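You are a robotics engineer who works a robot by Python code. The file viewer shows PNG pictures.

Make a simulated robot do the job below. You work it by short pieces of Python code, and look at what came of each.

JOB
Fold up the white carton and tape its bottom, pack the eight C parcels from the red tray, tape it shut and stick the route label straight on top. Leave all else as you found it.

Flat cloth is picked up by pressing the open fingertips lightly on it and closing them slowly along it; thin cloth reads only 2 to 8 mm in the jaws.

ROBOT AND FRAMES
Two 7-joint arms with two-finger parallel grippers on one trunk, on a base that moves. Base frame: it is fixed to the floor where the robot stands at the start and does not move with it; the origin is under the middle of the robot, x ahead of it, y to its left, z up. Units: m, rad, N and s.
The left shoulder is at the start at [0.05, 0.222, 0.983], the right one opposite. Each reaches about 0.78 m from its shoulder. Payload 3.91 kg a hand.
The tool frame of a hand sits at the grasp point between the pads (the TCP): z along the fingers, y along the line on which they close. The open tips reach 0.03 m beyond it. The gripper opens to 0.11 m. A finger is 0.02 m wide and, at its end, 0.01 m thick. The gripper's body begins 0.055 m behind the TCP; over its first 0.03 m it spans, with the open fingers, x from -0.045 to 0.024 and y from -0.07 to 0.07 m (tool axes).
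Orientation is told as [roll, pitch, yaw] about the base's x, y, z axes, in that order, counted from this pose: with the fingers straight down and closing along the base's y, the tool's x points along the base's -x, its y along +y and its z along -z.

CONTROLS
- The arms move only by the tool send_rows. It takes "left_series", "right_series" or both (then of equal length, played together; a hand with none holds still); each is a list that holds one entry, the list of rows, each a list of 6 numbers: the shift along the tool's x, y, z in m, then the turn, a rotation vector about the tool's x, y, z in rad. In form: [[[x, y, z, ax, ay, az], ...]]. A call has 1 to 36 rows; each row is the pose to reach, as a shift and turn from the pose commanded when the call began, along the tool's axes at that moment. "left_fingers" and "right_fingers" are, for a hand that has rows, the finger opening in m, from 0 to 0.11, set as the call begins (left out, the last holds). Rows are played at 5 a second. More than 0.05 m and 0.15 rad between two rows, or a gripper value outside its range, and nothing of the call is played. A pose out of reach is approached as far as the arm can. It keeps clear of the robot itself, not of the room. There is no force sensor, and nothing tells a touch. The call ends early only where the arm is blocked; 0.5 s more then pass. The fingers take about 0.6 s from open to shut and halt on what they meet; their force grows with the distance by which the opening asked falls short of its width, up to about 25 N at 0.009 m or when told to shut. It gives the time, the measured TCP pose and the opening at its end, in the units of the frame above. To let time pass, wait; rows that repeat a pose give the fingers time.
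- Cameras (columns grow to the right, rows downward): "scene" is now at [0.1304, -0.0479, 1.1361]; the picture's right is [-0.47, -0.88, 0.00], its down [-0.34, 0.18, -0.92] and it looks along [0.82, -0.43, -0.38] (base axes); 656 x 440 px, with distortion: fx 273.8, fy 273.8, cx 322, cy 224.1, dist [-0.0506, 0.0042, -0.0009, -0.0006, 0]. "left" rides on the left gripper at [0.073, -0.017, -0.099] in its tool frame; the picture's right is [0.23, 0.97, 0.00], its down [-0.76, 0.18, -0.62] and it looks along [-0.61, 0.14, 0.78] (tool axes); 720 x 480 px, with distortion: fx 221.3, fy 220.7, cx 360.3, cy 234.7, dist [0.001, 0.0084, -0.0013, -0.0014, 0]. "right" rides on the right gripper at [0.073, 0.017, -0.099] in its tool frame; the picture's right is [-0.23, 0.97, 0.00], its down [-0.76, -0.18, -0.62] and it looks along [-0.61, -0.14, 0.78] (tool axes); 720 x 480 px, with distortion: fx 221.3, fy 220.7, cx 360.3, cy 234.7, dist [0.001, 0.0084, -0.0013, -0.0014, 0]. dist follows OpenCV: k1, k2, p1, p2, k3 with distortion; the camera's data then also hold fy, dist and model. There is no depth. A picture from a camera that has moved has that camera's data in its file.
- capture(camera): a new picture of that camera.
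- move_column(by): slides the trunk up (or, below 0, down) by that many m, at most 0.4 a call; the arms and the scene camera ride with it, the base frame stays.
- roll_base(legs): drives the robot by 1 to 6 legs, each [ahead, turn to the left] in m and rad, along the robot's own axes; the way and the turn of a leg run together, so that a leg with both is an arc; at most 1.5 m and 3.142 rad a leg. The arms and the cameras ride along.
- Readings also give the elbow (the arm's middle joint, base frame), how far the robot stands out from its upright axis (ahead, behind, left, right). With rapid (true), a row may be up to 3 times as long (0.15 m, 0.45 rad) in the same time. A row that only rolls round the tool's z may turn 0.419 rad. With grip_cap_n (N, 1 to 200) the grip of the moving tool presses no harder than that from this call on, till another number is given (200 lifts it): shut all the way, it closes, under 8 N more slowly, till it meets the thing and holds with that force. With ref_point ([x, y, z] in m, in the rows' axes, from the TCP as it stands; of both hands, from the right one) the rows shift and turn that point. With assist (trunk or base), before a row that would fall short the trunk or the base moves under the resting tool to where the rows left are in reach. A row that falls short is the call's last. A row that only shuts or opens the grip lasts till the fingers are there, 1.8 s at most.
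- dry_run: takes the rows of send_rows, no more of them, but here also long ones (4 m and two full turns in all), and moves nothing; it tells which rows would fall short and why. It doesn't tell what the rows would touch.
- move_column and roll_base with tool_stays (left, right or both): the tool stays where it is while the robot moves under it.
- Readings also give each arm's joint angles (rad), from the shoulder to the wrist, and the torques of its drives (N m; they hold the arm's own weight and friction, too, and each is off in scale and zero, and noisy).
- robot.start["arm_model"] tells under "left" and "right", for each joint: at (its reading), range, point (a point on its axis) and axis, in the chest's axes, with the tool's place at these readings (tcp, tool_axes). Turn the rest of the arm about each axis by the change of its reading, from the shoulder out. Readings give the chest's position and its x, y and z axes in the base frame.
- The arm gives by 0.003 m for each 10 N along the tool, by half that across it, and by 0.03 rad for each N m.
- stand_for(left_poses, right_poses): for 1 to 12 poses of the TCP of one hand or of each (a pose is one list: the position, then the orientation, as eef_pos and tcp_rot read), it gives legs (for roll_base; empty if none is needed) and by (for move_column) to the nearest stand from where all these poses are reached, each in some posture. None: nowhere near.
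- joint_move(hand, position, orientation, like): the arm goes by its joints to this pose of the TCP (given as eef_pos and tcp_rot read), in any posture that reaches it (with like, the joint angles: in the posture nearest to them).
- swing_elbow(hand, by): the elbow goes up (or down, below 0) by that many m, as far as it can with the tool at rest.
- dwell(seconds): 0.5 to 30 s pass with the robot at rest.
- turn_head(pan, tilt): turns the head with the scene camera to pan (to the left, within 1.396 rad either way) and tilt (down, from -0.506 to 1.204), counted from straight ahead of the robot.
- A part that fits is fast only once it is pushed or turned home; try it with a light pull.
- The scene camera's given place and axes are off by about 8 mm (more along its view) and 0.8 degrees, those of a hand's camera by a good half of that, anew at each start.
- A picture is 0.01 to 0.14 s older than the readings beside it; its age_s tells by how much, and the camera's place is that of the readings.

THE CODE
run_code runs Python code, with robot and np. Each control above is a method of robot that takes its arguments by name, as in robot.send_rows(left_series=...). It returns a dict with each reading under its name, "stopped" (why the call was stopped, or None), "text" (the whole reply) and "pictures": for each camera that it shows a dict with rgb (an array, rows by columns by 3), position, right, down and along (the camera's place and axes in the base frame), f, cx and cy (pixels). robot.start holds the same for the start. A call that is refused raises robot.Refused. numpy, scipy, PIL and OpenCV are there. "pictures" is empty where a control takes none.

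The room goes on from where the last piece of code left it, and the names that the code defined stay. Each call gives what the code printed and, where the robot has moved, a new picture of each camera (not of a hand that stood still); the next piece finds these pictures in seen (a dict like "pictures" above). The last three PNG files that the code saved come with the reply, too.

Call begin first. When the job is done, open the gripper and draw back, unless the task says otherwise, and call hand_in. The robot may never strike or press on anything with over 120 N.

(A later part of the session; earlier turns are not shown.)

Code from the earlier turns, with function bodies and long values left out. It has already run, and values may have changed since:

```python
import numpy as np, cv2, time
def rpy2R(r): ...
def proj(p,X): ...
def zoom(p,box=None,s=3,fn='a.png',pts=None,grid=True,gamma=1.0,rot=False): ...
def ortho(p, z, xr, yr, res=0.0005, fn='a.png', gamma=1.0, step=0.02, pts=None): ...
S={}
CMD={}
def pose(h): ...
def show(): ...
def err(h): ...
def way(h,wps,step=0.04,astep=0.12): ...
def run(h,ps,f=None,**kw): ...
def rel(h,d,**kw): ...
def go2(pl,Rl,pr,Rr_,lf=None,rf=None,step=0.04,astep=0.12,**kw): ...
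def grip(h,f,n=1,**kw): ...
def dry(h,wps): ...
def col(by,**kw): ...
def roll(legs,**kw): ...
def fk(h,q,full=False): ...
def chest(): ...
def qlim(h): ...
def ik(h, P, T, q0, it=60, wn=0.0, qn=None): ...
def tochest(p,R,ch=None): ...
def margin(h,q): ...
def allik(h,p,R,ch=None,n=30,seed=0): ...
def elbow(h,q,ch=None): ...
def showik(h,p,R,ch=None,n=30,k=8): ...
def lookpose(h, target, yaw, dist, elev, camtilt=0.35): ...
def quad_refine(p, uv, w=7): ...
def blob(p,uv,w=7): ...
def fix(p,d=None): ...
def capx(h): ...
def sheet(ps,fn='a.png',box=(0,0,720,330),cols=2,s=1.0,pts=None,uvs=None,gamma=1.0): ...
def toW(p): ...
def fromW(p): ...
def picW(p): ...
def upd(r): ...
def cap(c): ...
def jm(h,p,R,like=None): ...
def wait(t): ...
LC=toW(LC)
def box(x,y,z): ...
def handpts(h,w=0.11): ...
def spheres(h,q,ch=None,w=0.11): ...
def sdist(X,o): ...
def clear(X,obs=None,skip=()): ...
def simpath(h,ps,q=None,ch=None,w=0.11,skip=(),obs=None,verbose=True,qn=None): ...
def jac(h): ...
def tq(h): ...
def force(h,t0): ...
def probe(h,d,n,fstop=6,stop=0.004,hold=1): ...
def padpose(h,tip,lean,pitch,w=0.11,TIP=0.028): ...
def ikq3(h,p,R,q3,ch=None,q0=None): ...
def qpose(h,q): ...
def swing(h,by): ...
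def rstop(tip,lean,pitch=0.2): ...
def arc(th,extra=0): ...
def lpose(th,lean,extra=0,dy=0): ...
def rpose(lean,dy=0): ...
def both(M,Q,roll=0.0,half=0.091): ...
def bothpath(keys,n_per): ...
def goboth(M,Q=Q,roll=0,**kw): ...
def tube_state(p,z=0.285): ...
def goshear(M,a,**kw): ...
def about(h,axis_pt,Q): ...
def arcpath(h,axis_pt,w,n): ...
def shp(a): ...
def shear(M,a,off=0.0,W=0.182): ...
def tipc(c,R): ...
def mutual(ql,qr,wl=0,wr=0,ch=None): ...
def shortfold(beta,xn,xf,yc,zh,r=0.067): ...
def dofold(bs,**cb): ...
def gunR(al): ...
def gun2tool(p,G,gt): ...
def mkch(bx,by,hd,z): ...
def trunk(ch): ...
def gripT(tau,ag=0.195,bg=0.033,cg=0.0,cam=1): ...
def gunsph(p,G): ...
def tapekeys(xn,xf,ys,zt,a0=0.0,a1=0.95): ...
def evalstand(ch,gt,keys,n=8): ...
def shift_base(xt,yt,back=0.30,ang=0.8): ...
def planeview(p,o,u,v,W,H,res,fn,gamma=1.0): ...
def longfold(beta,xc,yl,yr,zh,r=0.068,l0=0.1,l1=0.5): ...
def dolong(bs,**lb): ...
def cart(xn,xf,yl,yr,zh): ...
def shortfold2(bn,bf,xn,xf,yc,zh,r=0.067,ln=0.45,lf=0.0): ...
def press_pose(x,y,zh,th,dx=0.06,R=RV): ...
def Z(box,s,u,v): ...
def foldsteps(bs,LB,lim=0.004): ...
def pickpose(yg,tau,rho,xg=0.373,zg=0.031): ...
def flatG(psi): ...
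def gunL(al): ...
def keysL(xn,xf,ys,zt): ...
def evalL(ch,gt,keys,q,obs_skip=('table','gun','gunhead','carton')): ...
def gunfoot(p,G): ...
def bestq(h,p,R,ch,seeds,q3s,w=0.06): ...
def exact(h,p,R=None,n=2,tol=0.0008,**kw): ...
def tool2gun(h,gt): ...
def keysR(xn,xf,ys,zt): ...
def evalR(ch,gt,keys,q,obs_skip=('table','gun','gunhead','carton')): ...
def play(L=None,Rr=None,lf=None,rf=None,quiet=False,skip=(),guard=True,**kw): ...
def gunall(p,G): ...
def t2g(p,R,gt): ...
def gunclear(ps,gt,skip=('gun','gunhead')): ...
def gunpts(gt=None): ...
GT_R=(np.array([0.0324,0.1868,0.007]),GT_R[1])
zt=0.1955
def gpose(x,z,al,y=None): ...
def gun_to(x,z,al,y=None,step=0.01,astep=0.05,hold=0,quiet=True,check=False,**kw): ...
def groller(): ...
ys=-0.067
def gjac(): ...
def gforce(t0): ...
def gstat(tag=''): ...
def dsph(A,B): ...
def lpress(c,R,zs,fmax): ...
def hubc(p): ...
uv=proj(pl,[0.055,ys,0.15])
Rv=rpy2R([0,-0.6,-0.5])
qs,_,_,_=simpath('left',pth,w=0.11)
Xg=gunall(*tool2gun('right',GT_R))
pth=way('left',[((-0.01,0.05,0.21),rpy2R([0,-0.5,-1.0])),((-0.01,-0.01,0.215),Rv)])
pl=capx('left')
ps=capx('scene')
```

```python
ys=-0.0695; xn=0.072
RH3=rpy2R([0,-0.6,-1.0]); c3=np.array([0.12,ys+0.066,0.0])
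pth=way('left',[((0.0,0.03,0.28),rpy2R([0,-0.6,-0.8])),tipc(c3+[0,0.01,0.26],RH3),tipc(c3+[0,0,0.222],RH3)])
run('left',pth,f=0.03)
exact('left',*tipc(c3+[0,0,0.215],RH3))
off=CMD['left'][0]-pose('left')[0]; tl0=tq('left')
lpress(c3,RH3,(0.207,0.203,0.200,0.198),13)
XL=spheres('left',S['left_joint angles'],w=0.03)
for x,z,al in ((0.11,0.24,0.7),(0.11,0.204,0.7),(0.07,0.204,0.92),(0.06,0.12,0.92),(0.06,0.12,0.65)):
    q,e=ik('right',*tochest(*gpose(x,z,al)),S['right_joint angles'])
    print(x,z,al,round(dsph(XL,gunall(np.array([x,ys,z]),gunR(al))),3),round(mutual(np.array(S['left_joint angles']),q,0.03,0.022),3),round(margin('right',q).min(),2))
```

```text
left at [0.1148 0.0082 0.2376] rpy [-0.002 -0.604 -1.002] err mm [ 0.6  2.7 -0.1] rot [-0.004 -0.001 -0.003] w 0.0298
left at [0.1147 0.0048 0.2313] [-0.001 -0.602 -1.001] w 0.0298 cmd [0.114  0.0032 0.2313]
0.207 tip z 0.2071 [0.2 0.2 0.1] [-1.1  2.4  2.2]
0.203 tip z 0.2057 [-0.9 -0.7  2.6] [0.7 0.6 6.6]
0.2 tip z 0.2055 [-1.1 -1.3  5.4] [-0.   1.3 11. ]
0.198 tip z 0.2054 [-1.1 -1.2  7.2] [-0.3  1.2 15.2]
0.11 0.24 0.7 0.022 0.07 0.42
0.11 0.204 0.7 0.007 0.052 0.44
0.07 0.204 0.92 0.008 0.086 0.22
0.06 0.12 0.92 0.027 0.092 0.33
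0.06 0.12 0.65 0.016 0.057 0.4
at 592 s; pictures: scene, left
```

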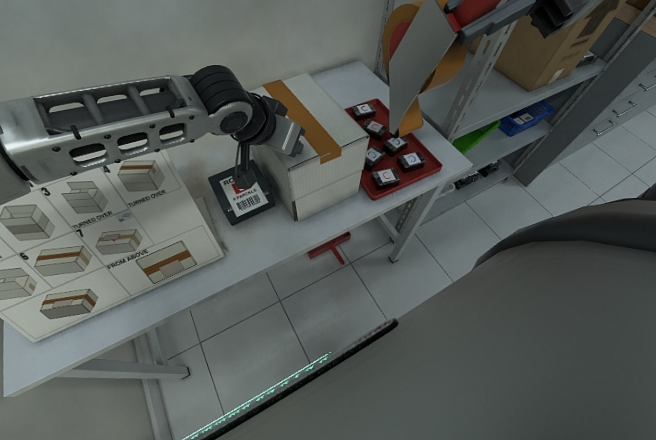

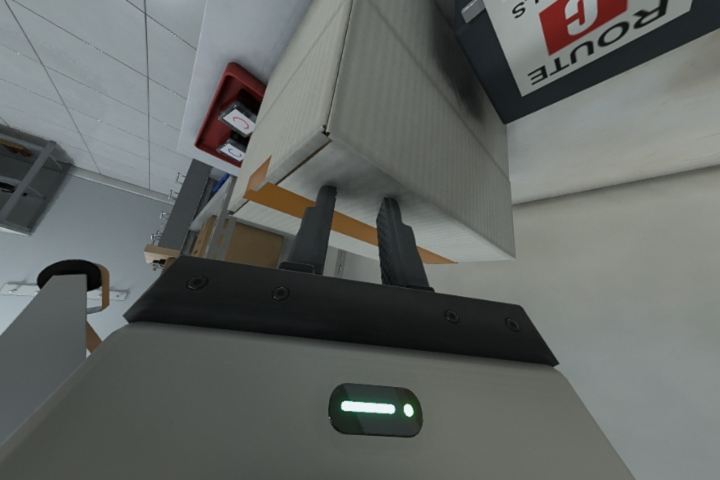

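```python
gun_to(0.04,0.26,0.6,y=-0.12,step=0.03)
gun_to(0.105,0.24,0.75,y=-0.075,step=0.02)
gun_to(0.108,0.212,0.75,step=0.01); tr0=tq('right'); gstat('free')
for x,z,al in ((0.108,0.204,0.75),(0.108,0.2005,0.75),(0.09,0.2,0.85),(0.078,0.2,0.92),(xn-0.002,0.2,0.92),(xn-0.010,0.198,0.92),(xn-0.014,0.193,0.92),(xn-0.013,0.187,0.92),(xn-0.008,0.185,0.92),(xn-0.005,0.183,0.92)):
    ok=gun_to(x,z,al,step=0.005,astep=0.04); gstat()
    if not ok: break
pl=capx('left')
zoom(pl,(130,60,370,260),5,'a.png',gamma=0.6,rot=True)
```

```text
free cmd x 0.1080 z 0.2120 al 0.75 err mm [-0.4  1.7 -1.4] dal -0.004 F [-0. -0. -0.] w 0.0222 FL [-0.5  1.6 14.7]
 cmd x 0.1080 z 0.2040 al 0.75 err mm [1.  3.2 0.9] dal 0.002 F [1.2 1.  0.1] w 0.0222 FL [-0.   0.8 14. ]
 cmd x 0.1080 z 0.2005 al 0.75 err mm [3.4 0.8 3.9] dal 0.016 F [0.3 0.6 5. ] w 0.0222 FL [-0.7  1.8 15. ]
 cmd x 0.0900 z 0.2000 al 0.85 err mm [2.7 1.4 2.8] dal 0.019 F [4.1 1.4 5. ] w 0.0222 FL [ 1.  -0.7 12.9]
 cmd x 0.0780 z 0.2000 al 0.92 err mm [3.7 0.9 3.4] dal 0.018 F [5.  0.8 4.4] w 0.0222 FL [-0.1  0.5 13.8]
 cmd x 0.0700 z 0.2000 al 0.92 err mm [0.9 3.  2.4] dal 0.009 F [1.1 0.3 7.9] w 0.0222 FL [-1.5  3.1 15.6]
 cmd x 0.0620 z 0.1980 al 0.92 err mm [ 0.3 -0.3 -1.9] dal -0.007 F [ 3.6  0.2 -0.1] w 0.0222 FL [-0.9  1.6 14.1]
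 cmd x 0.0580 z 0.1930 al 0.92 err mm [ 1.4 -0.6 -1.7] dal -0.003 F [ 5.4  0.9 -0.9] w 0.0222 FL [-1.2  1.7 14.7]
 cmd x 0.0590 z 0.1870 al 0.92 err mm [-0.4  0.9  0.3] dal -0.003 F [ 4.5  0.5 -0.6] w 0.0222 FL [-0.3  1.1 13.8]
 cmd x 0.0640 z 0.1850 al 0.92 err mm [-3.5  1.5 -3.2] dal -0.020 F [ 1.   0.6 -0.5] w 0.0222 FL [-0.7  2.2 14.2]
 cmd x 0.0670 z 0.1830 al 0.92 err mm [-4.6  2.7 -5.3] dal -0.024 F [-0.4  0.3  0.3] w 0.0223 FL [-1.1  2.1 14.7]
at 604 s; pictures: scene, right, a.png
```

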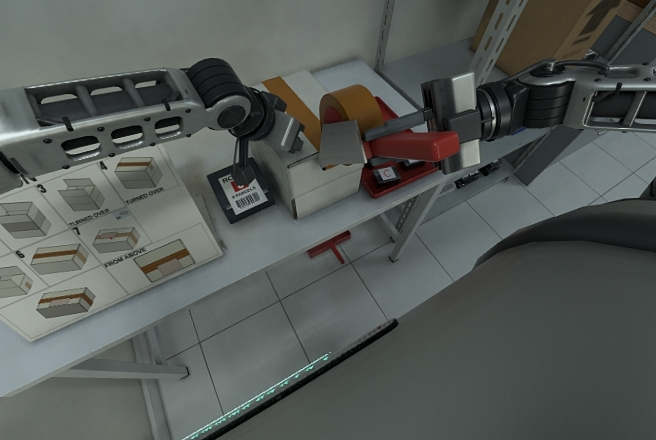

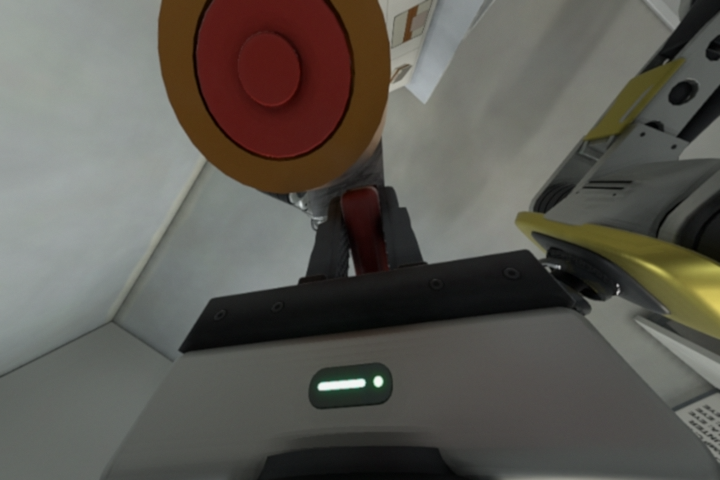

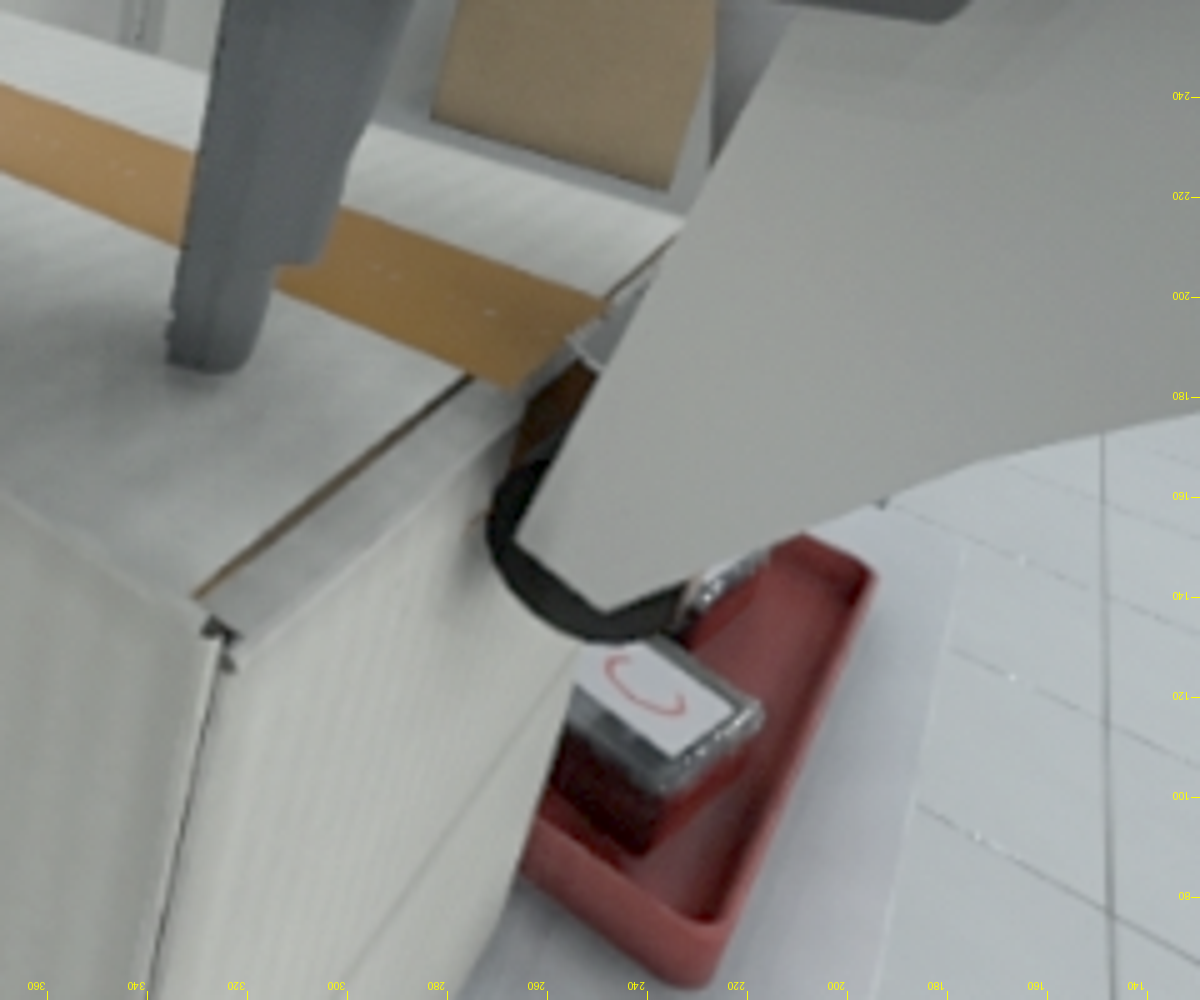

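```python
pics=[]
for z in (0.174,0.165,0.156,0.147):
    ok=gun_to(xn-0.005,z,0.92,step=0.005,hold=1); gstat(); pics.append(capx('left'))
sheet([dict(p,rgb=p['rgb'][::-1,::-1].copy()) for p in pics],'a.png',box=(720-320,480-210,720-200,480-70),s=5,cols=2,gamma=0.6)
```

```text
cmd x 0.0670 z 0.1740 al 0.92 err mm [-4.2  0.9 -4.3] dal -0.023 F [ 0.3  0.5 -0.5] w 0.0222 FL [-0.5  1.5 14.1]
 cmd x 0.0670 z 0.1650 al 0.92 err mm [-5.1  2.1 -3.8] dal -0.022 F [ 2.9  2.  -2.8] w 0.0222 FL [-0.4  1.4 13.6]
 cmd x 0.0670 z 0.1560 al 0.92 err mm [-4.4  1.7 -4.1] dal -0.021 F [ 2.5  1.3 -2.1] w 0.0222 FL [-0.8  1.6 13.9]
 cmd x 0.0670 z 0.1470 al 0.92 err mm [-3.   1.4 -3.2] dal -0.021 F [ 3.2  1.5 -3.3] w 0.0222 FL [ 0.3  0.4 13.1]
at 607 s; pictures: scene, right, a.png
```

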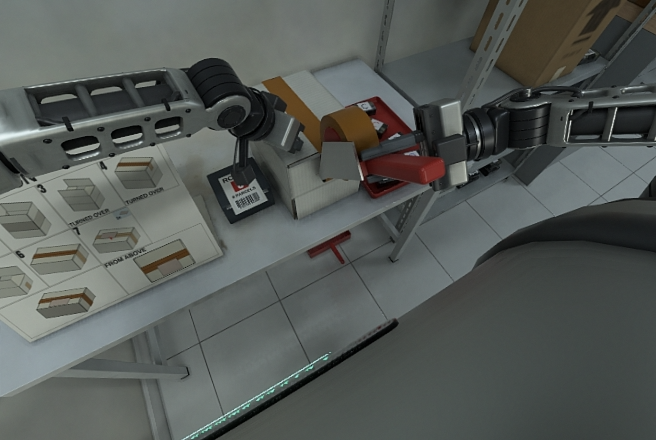

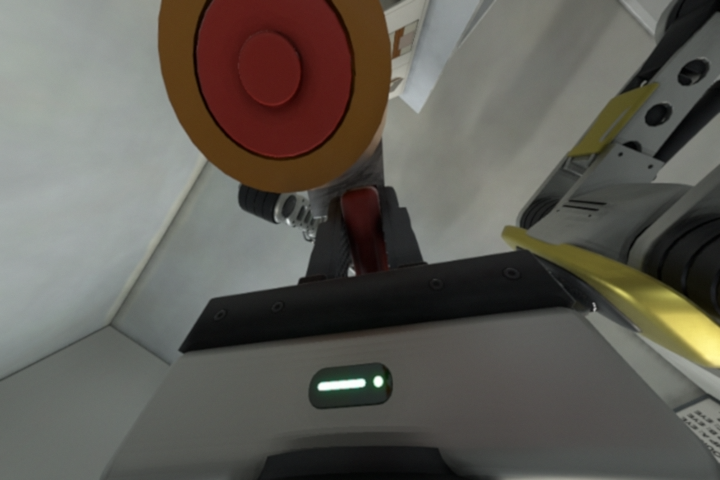

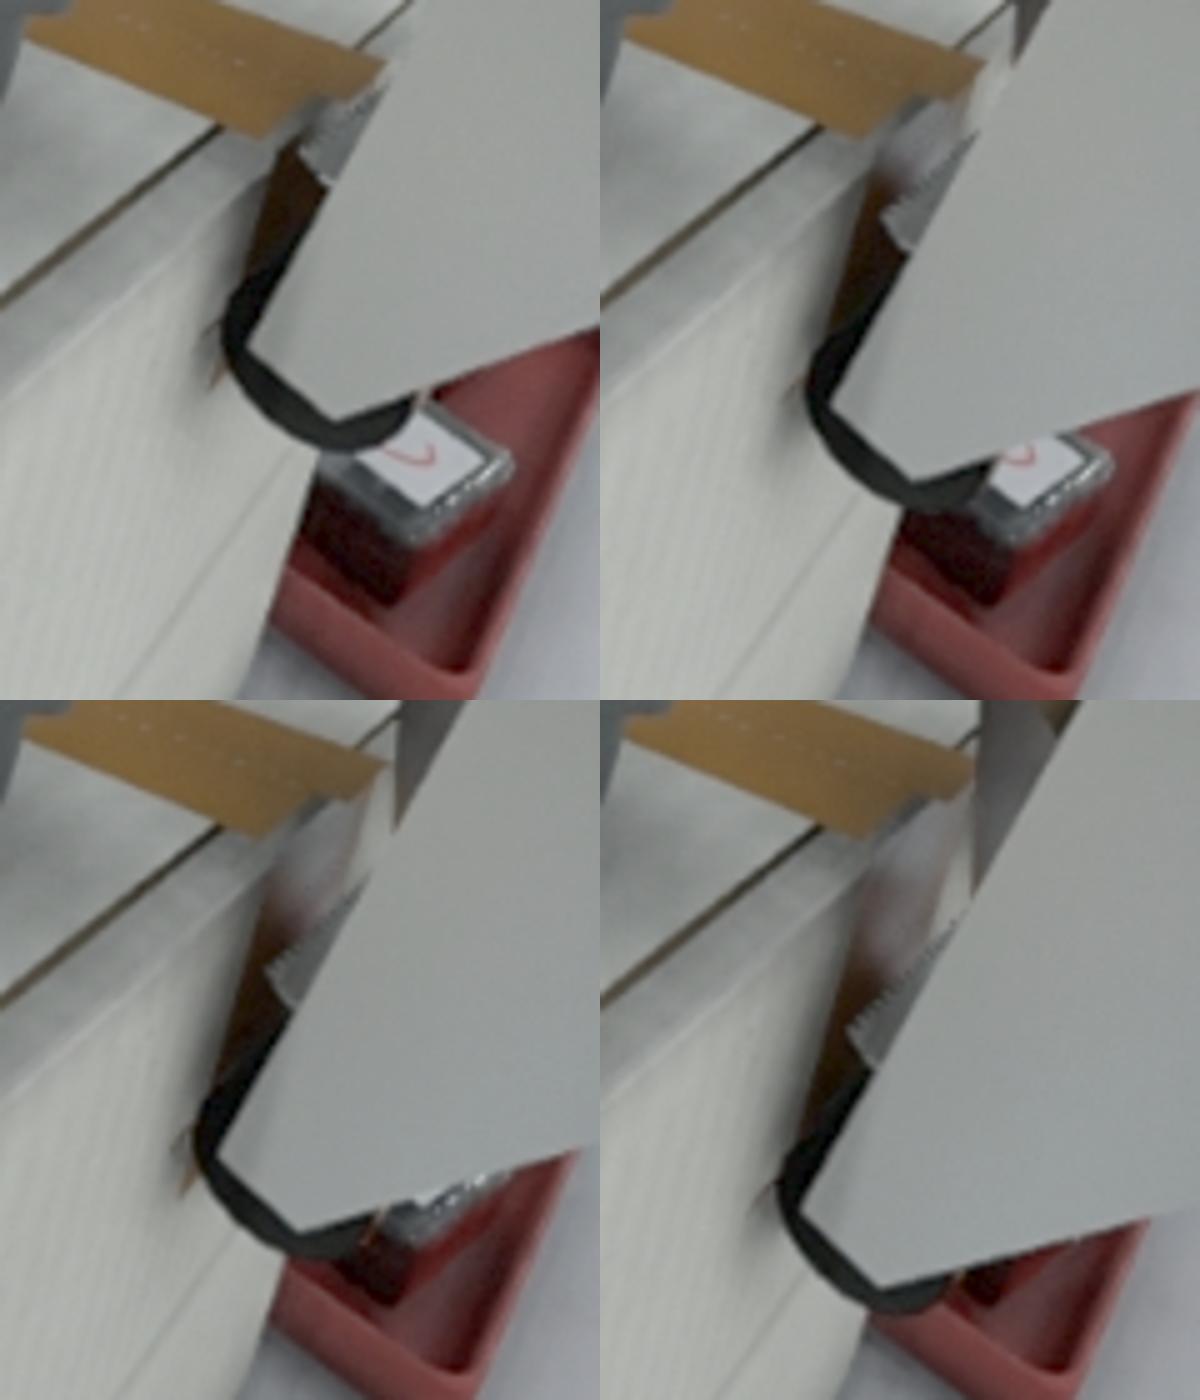

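```python
pics=[]
for x,z,al in ((xn-0.005,0.135,0.92),(xn-0.005,0.1235,0.92),(xn-0.007,0.1225,0.84),(xn-0.008,0.122,0.78),(xn-0.009,0.1215,0.73),(xn-0.010,0.121,0.68)):
    ok=gun_to(x,z,al,step=0.005,astep=0.03,hold=1); gstat(); pics.append(capx('left'))
sheet([dict(p,rgb=p['rgb'][::-1,::-1].copy()) for p in pics],'a.png',box=(720-320,480-210,720-220,480-60),s=5,cols=3,gamma=0.6)
```

```text
cmd x 0.0670 z 0.1350 al 0.92 err mm [-4.6  1.4 -4. ] dal -0.020 F [ 4.   1.8 -4.3] w 0.0222 FL [-0.3  1.5 14. ]
 cmd x 0.0670 z 0.1235 al 0.92 err mm [-3.2  0.4 -4.2] dal -0.021 F [ 4.5  1.6 -4.5] w 0.0222 FL [-0.3  1.3 13.9]
 cmd x 0.0650 z 0.1225 al 0.84 err mm [-1.9  1.9 -2.6] dal -0.012 F [ 4.2  1.2 -3.8] w 0.0222 FL [-1.1  2.3 14.6]
 cmd x 0.0640 z 0.1220 al 0.78 err mm [-2.2  0.3 -0.3] dal -0.009 F [ 0.4  0.3 -0.7] w 0.0222 FL [-0.1  1.7 13.8]
 cmd x 0.0630 z 0.1215 al 0.73 err mm [-4.2 -0.3  0. ] dal -0.009 F [-0.5  1.7  0.2] w 0.0222 FL [ 1.2  1.8 13.5]
 cmd x 0.0620 z 0.1210 al 0.68 err mm [-4.4  2.1  0.5] dal -0.008 F [-5.7 -0.4  5.5] w 0.0222 FL [ 0.8  5.1 14.7]
at 613 s; pictures: scene, right, a.png
```

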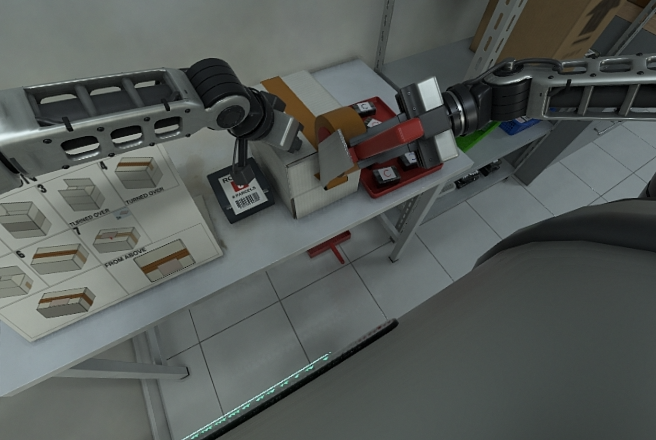

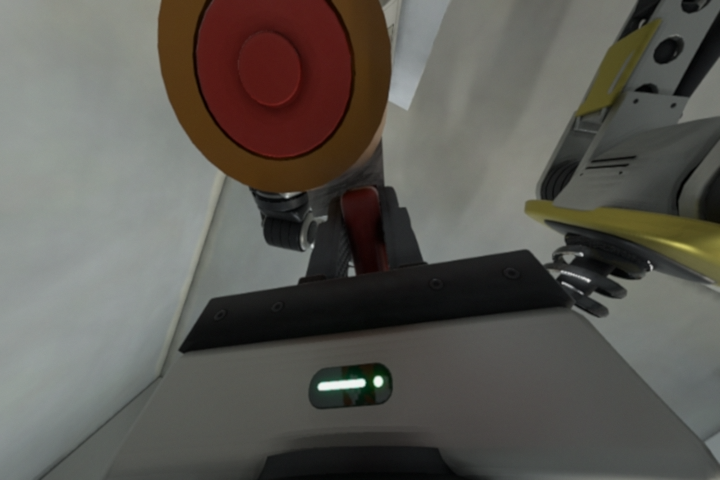

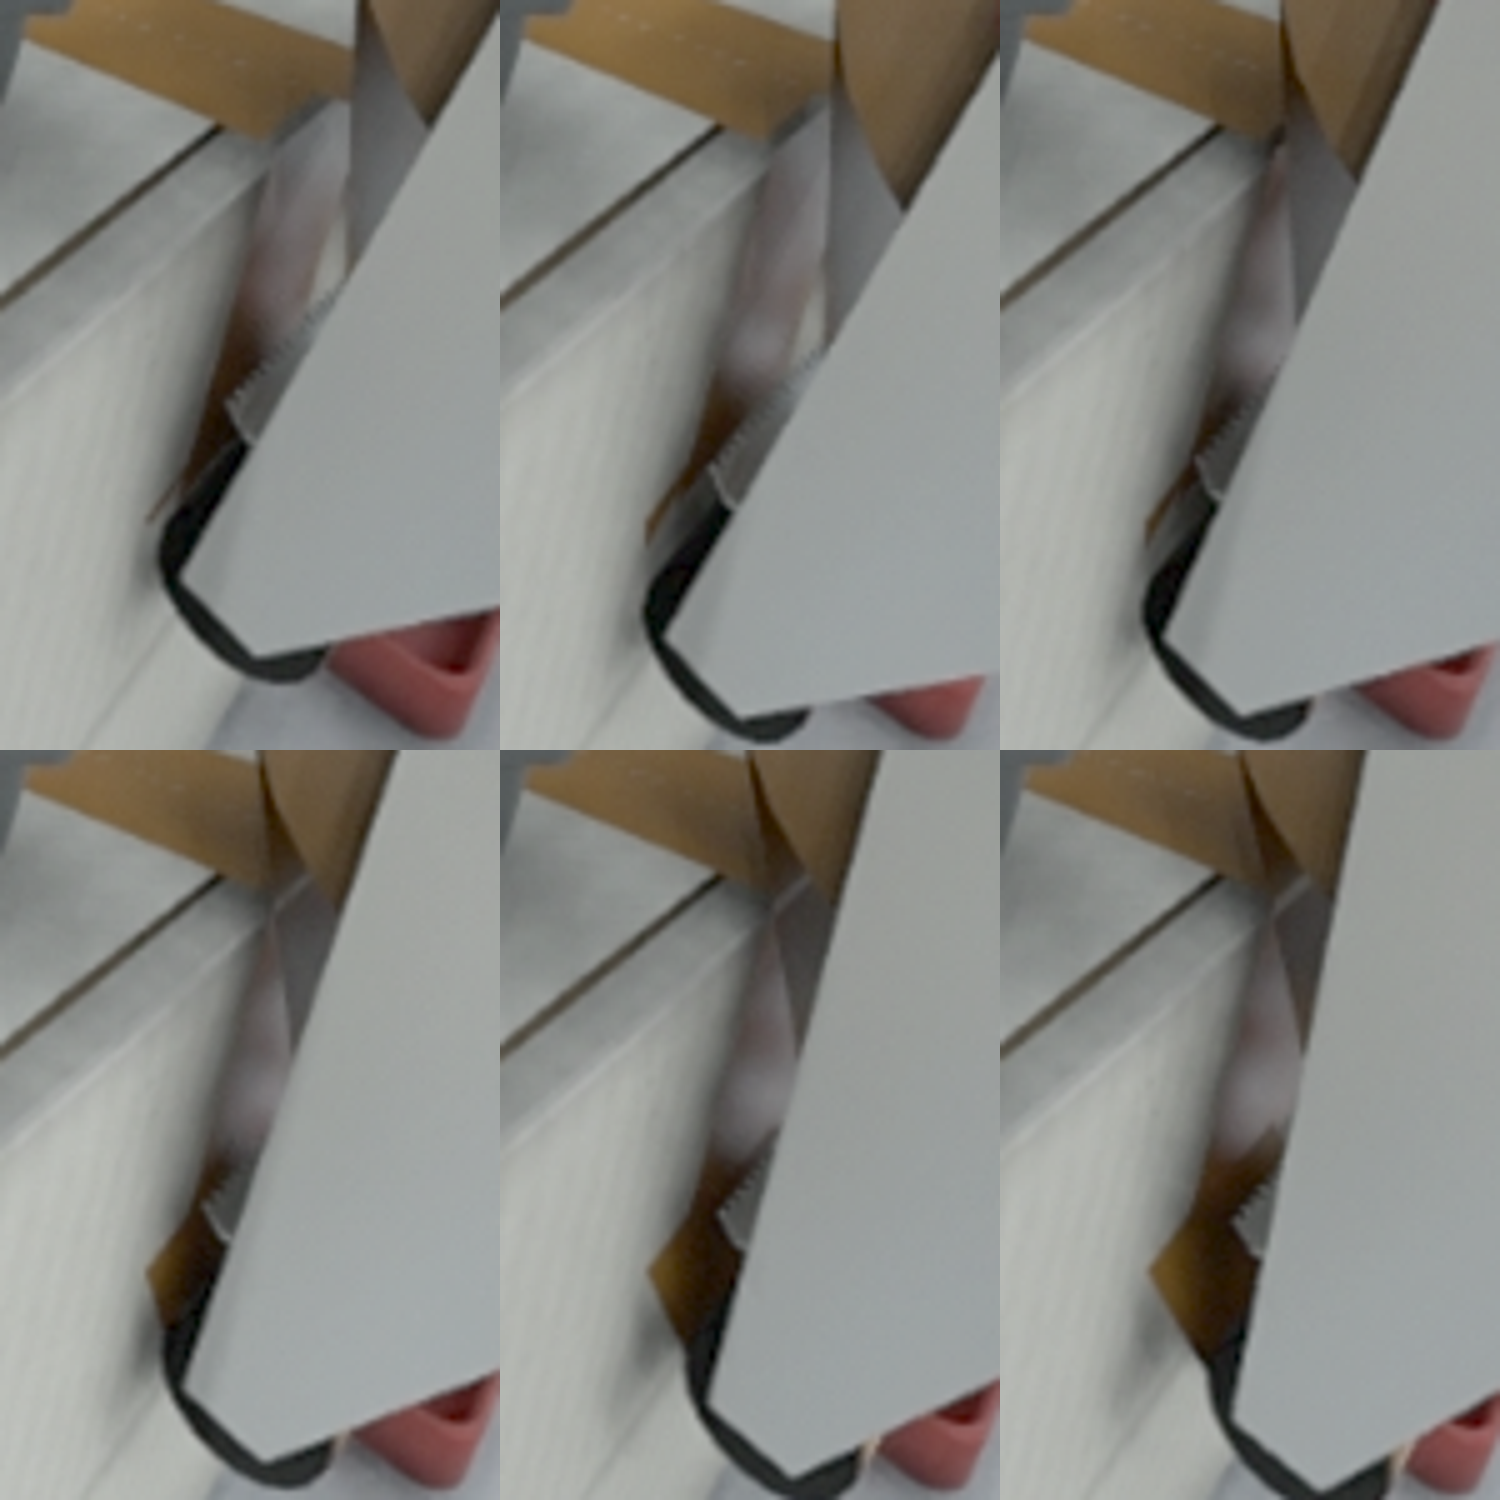

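```python
pics=[]
for x,z,al in ((0.056,0.122,0.68),(0.05,0.123,0.68),(0.043,0.124,0.68),(0.035,0.125,0.68)):
    ok=gun_to(x,z,al,step=0.004,astep=0.03,hold=1); gstat(); pics.append(capx('left'))
sheet([dict(p,rgb=p['rgb'][::-1,::-1].copy()) for p in pics],'a.png',box=(720-320,480-210,720-170,480-50),s=4,cols=2,gamma=0.6)
```

```text
cmd x 0.0560 z 0.1220 al 0.68 err mm [ 1.  -0.6  0.2] dal 0.001 F [ 4.   1.3 -2.2] w 0.0222 FL [ 0.4  3.4 14.6]
 cmd x 0.0500 z 0.1230 al 0.68 err mm [ 1.7 -1.1 -0.3] dal 0.003 F [ 5.1  1.7 -2.9] w 0.0221 FL [ 2.   1.2 13.7]
 cmd x 0.0430 z 0.1240 al 0.68 err mm [ 0.8 -0.5 -0.8] dal 0.003 F [ 4.8  1.2 -2.3] w 0.0221 FL [ 1.1  2.6 14.5]
 cmd x 0.0350 z 0.1250 al 0.68 err mm [ 1.6 -0.3 -0.7] dal 0.001 F [ 4.6  1.2 -1.7] w 0.0221 FL [ 1.3  2.4 14.4]
at 616 s; pictures: scene, right, a.png
```

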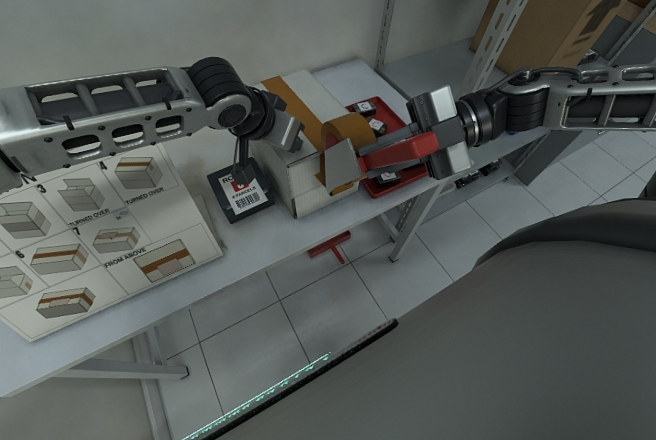

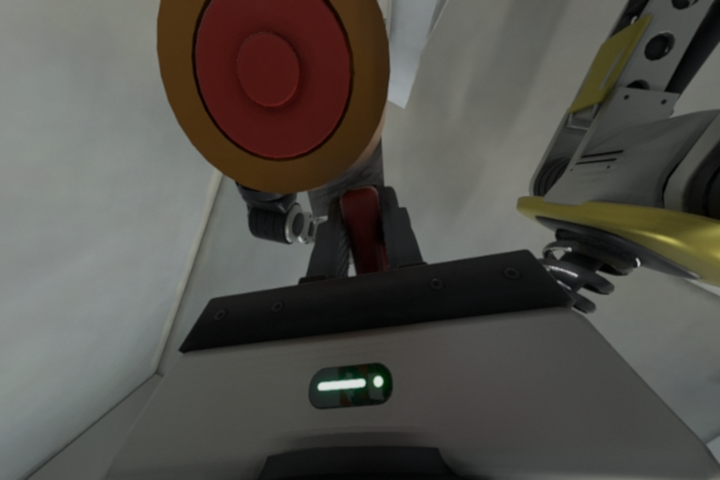

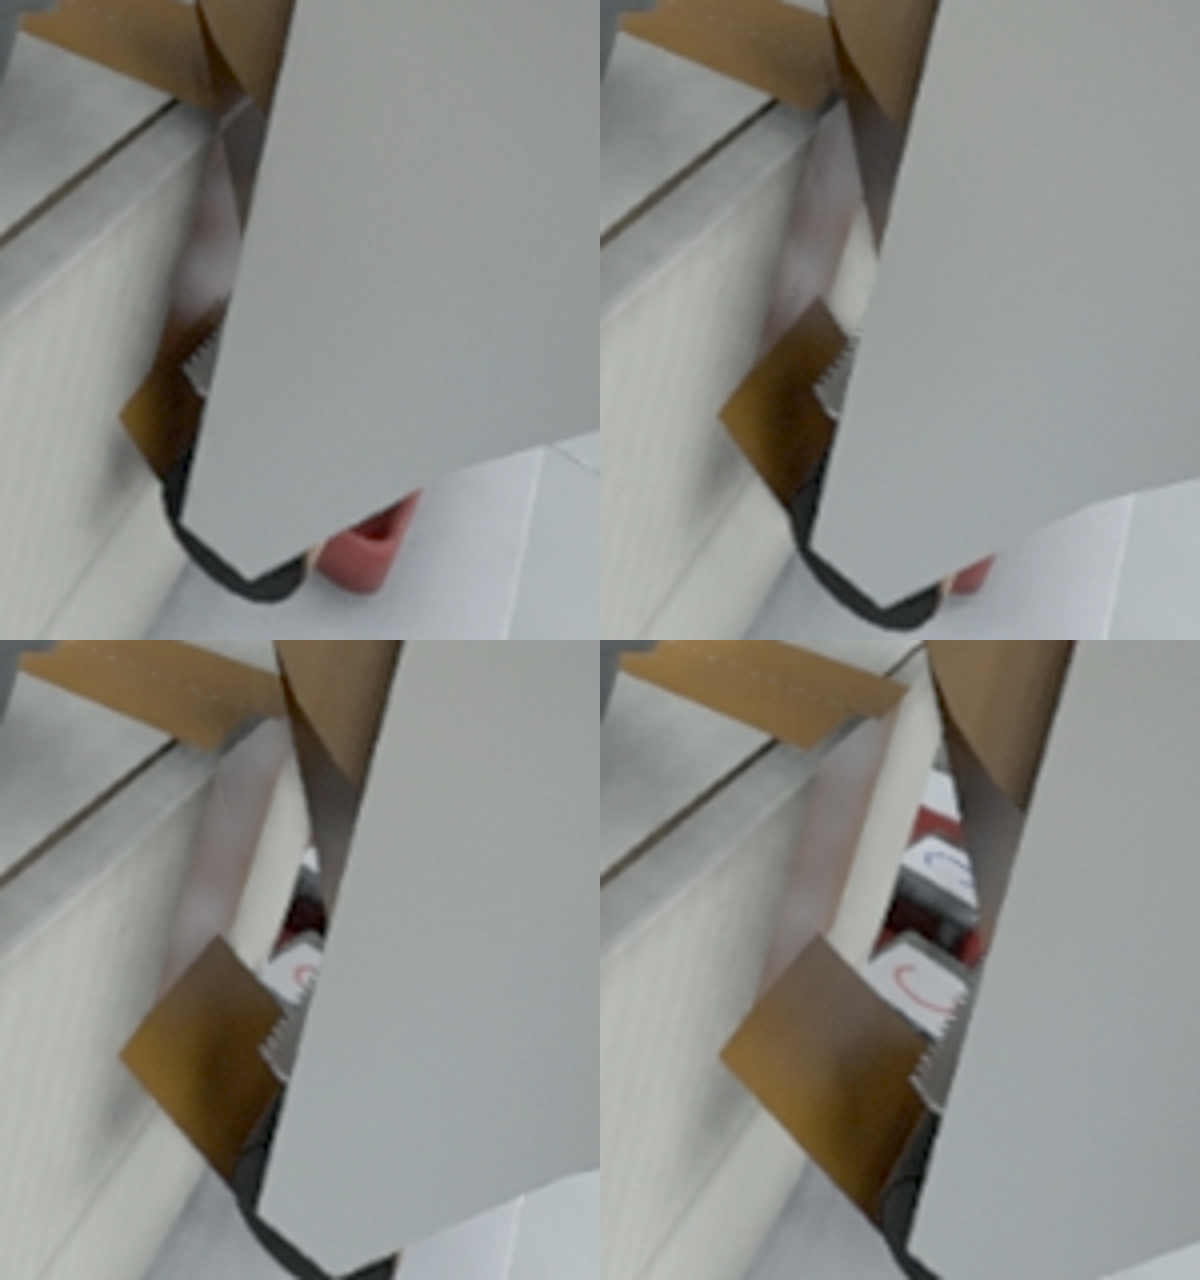

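```python
pics=[]
gun_to(0.05,0.135,0.85,step=0.005,astep=0.04)
gun_to(0.058,0.140,0.85,step=0.005); tr0=tq('right'); gstat('free')
for x,z,al in ((0.065,0.141,0.85),(0.065,0.141,0.76),(0.065,0.141,0.70),(0.064,0.141,0.65),(0.063,0.141,0.60),(0.062,0.141,0.55)):
    ok=gun_to(x,z,al,step=0.004,astep=0.03,hold=1); gstat(); pics.append(capx('left'))
    if gforce(tr0)[0]<-9: break
sheet([dict(p,rgb=p['rgb'][::-1,::-1].copy()) for p in pics],'a.png',box=(720-320,480-210,720-220,480-60),s=5,cols=3,gamma=0.6)
```

```text
free cmd x 0.0580 z 0.1400 al 0.85 err mm [-0.2  0.  -2. ] dal -0.006 F [-0. -0. -0.] w 0.0221 FL [ 1.3  2.2 14.2]
 cmd x 0.0650 z 0.1410 al 0.85 err mm [-1.3  0.2 -2.8] dal -0.012 F [-2.9 -0.9  0.3] w 0.0221 FL [ 1.4  2.4 14.5]
 cmd x 0.0650 z 0.1410 al 0.76 err mm [-1.8  0.7 -2.3] dal -0.010 F [-1.4  1.4 -2.3] w 0.0221 FL [ 0.8  2.7 14.9]
 cmd x 0.0650 z 0.1410 al 0.70 err mm [-2.5  1.3 -1.4] dal -0.012 F [-5.3  1.   0.4] w 0.0221 FL [ 0.1  3.9 15.4]
 cmd x 0.0640 z 0.1410 al 0.65 err mm [-3.   0.7 -0.9] dal -0.013 F [-5.   0.6  0.2] w 0.0221 FL [ 1.2  2.7 14.7]
 cmd x 0.0630 z 0.1410 al 0.60 err mm [-3.7  0.5 -2.8] dal -0.011 F [-5.   1.2 -1.4] w 0.0221 FL [-0.4  4.6 16.4]
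 cmd x 0.0620 z 0.1410 al 0.55 err mm [-4.7  0.3 -1.4] dal -0.013 F [-6.3  0.7  0.8] w 0.0221 FL [ 1.5  2.6 14.2]
at 623 s; pictures: scene, right, a.png
```

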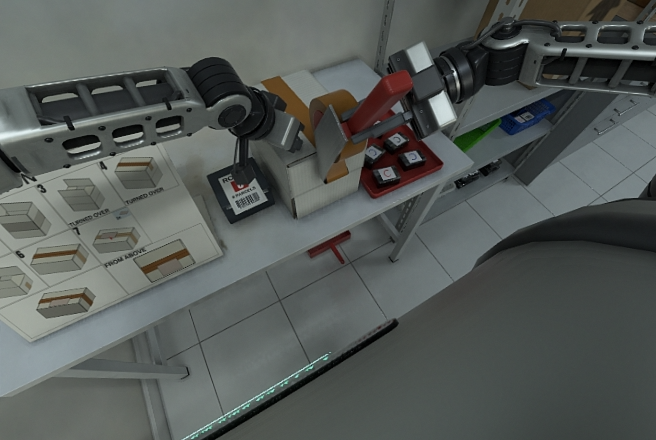

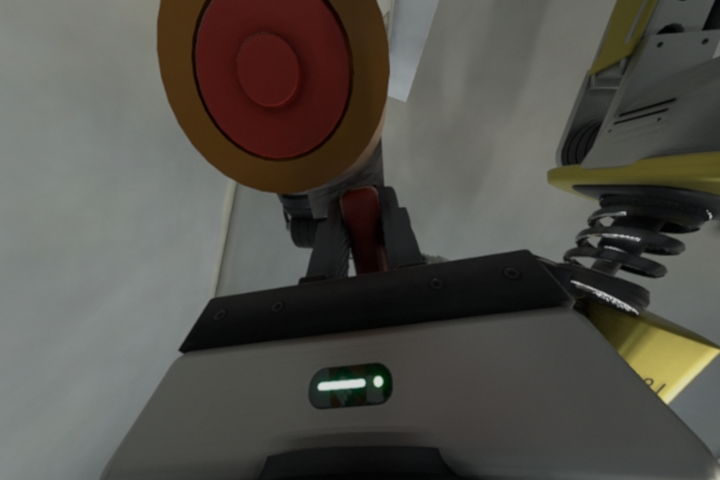

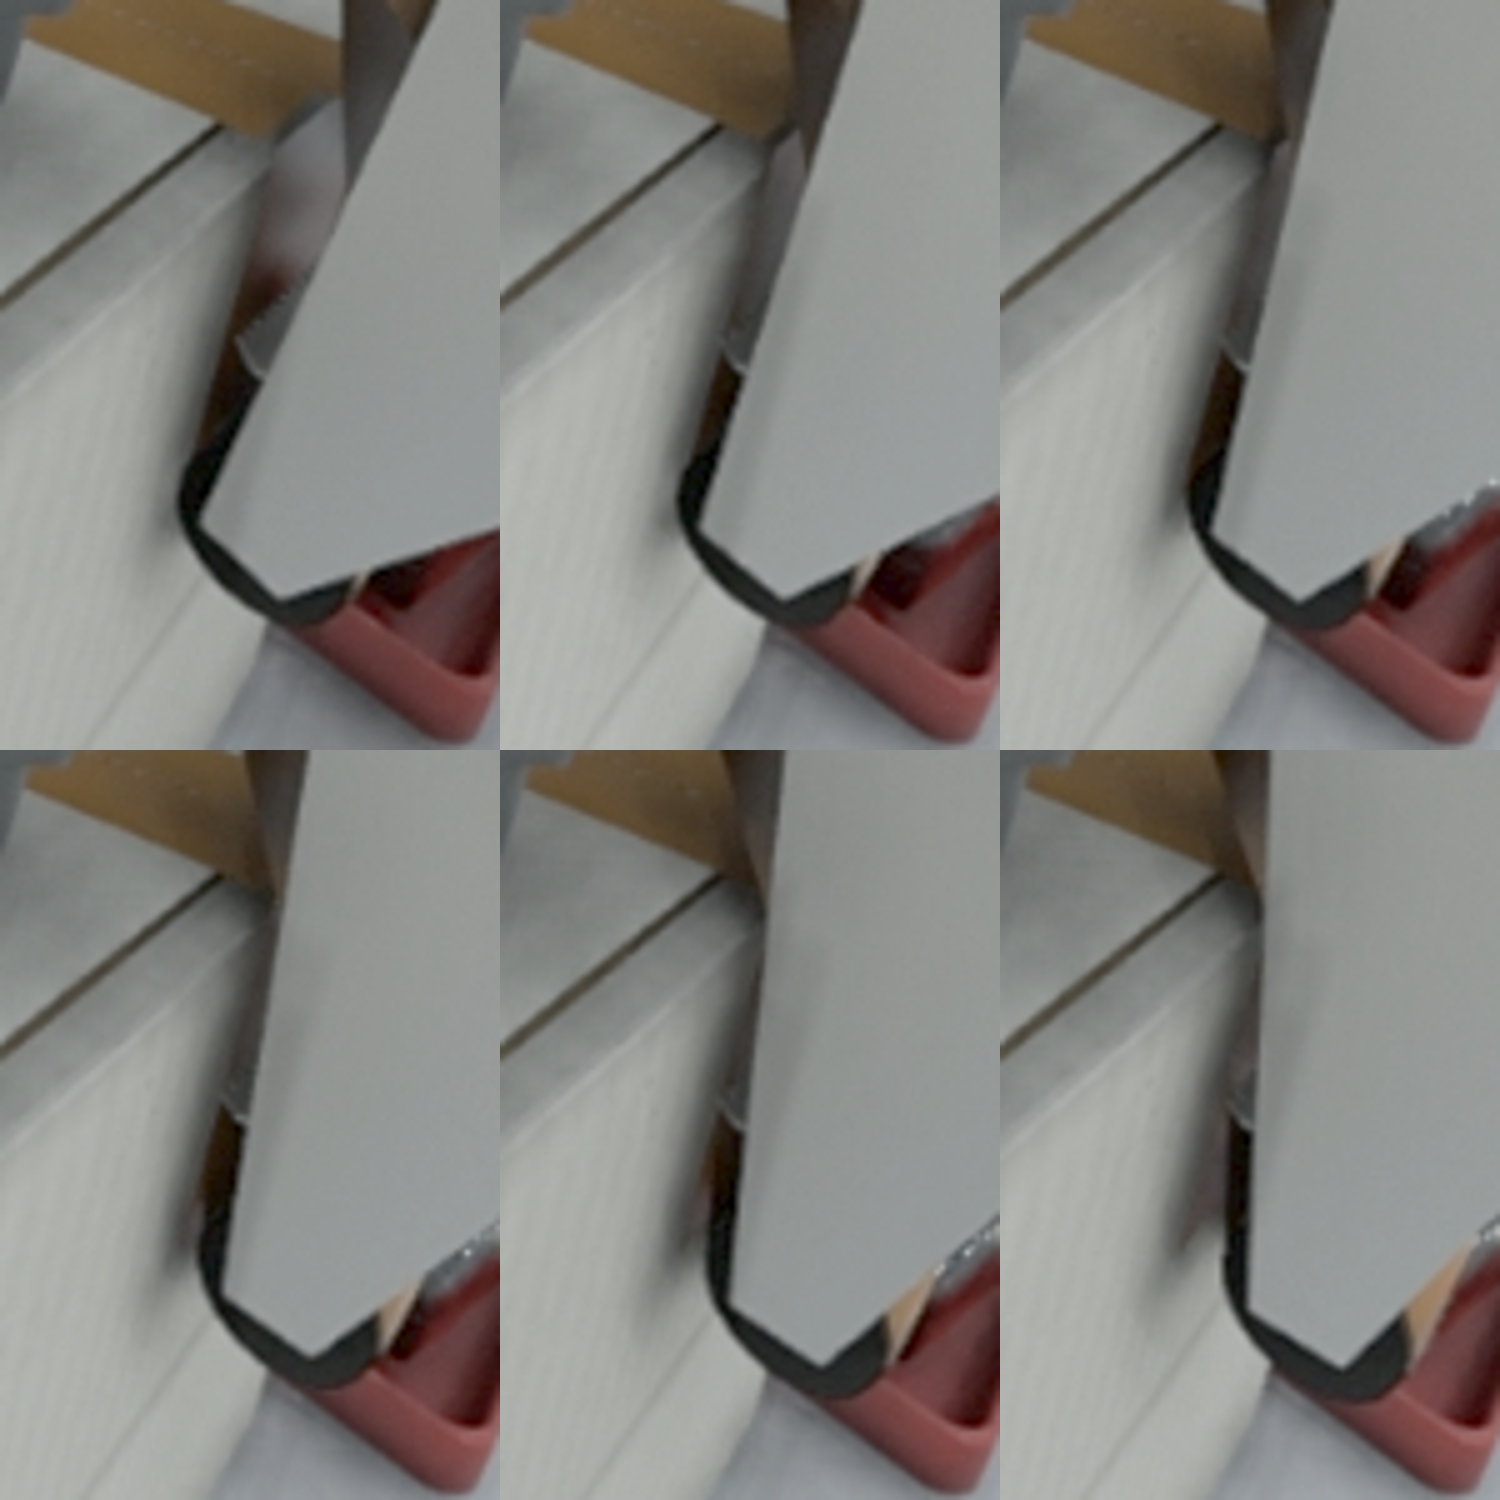

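```python
gun_to(0.035,0.142,0.55,step=0.005,hold=1); gstat()
pl=capx('left')
zoom(pl,(130,40,370,240),5,'a.png',gamma=0.6,rot=True)
```

```text
cmd x 0.0350 z 0.1420 al 0.55 err mm [2.2 0.9 0.4] dal 0.004 F [-1.1  1.1 -1.2] w 0.022 FL [ 0.5  3.3 15. ]
at 624 s; pictures: scene, right, a.png
```

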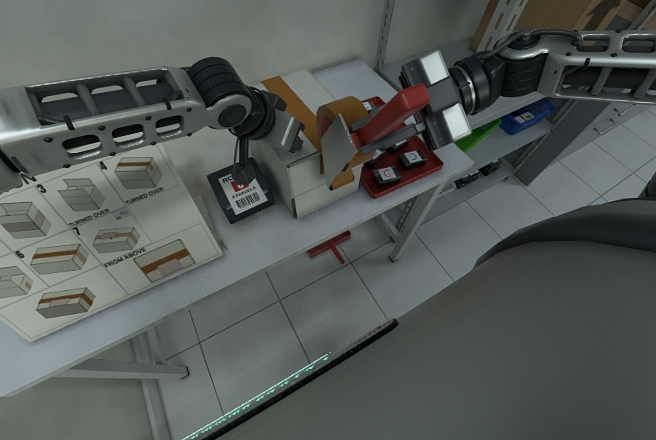

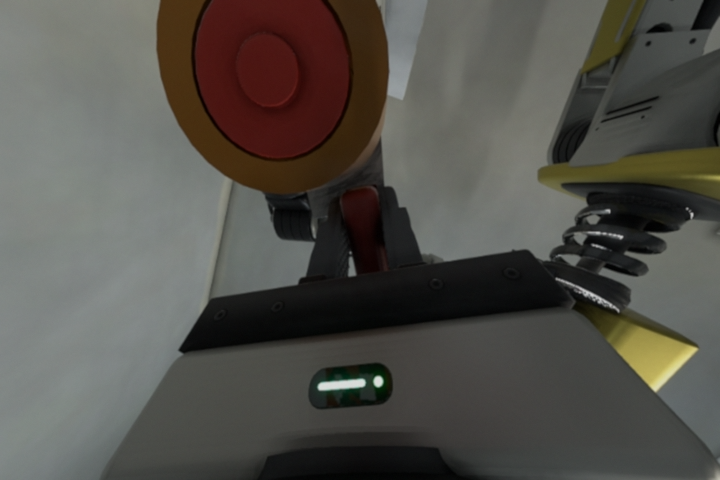

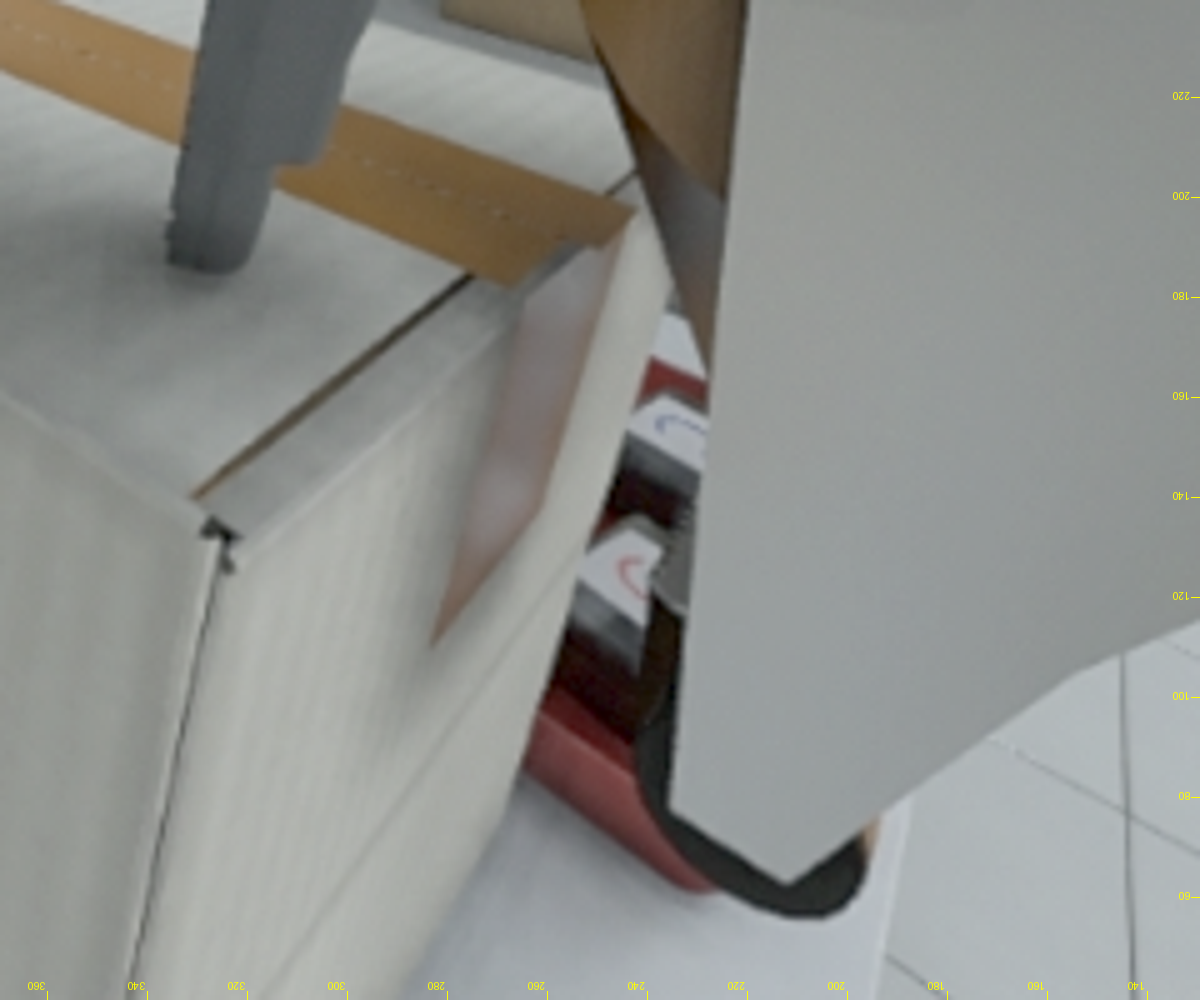

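```python
gun_to(0.02,0.16,0.55,step=0.015)
rel('left',(0,0,0.012),step=0.004,skip=('carton',),quiet=True)
rel('left',(0,0.03,0.06),step=0.02,skip=('carton',),quiet=True)
run('left',way('left',[((0.08,0.2,0.36),rpy2R([0,-0.3,-1.0])),((0.03,0.42,0.37),rpy2R([0,0,-0.5]))]),f=0.06)
gun_to(0.02,0.29,0.3,step=0.03,check=True)
gun_to(0.12,0.30,0.1,y=-0.13,step=0.03,check=True)
roll([[-0.168-S['robot x, y, heading'][0],-S['robot x, y, heading'][2]]])
show()
ps=capx('scene')
ortho(ps,zt,(0.04,0.36),(-0.19,0.05),0.0003,'a.png',gamma=0.7);
zoom(ps,(230,190,330,310),8,'b.png',pts=proj(ps,LC),gamma=0.8)
```

```text
left at [0.0312 0.4213 0.3709] rpy [-0.001  0.    -0.499] err mm [1.2 1.3 0.9] rot [-0.001  0.     0.001] w 0.0601
gunclear (0.032, 'carton', 0)
gunclear (0.093, 'carton', 0)
base [-0.1638  0.1614  0.004 ]
left [0.2262 0.4224 0.3704] [-0.002  0.008 -0.498] w 0.0601 q [2.002, 1.065, -1.803, 1.991, 1.82, -1.625, 0.405] elb [0.0318 0.6367 0.5436]
right [ 0.3348 -0.1338  0.4856] [-0.226 -1.111  1.778] w 0.0219 q [1.55, 1.068, -1.204, 1.183, -0.613, 1.587, 1.803] elb [ 0.0487 -0.3119  0.4828]
base [-0.1638  0.1614  0.004 ] chest [-0.1623  0.1599  0.4789] travel [-0.473, 0.01] t 634.0
at 634 s; pictures: scene, right, left, a.png, b.png
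```

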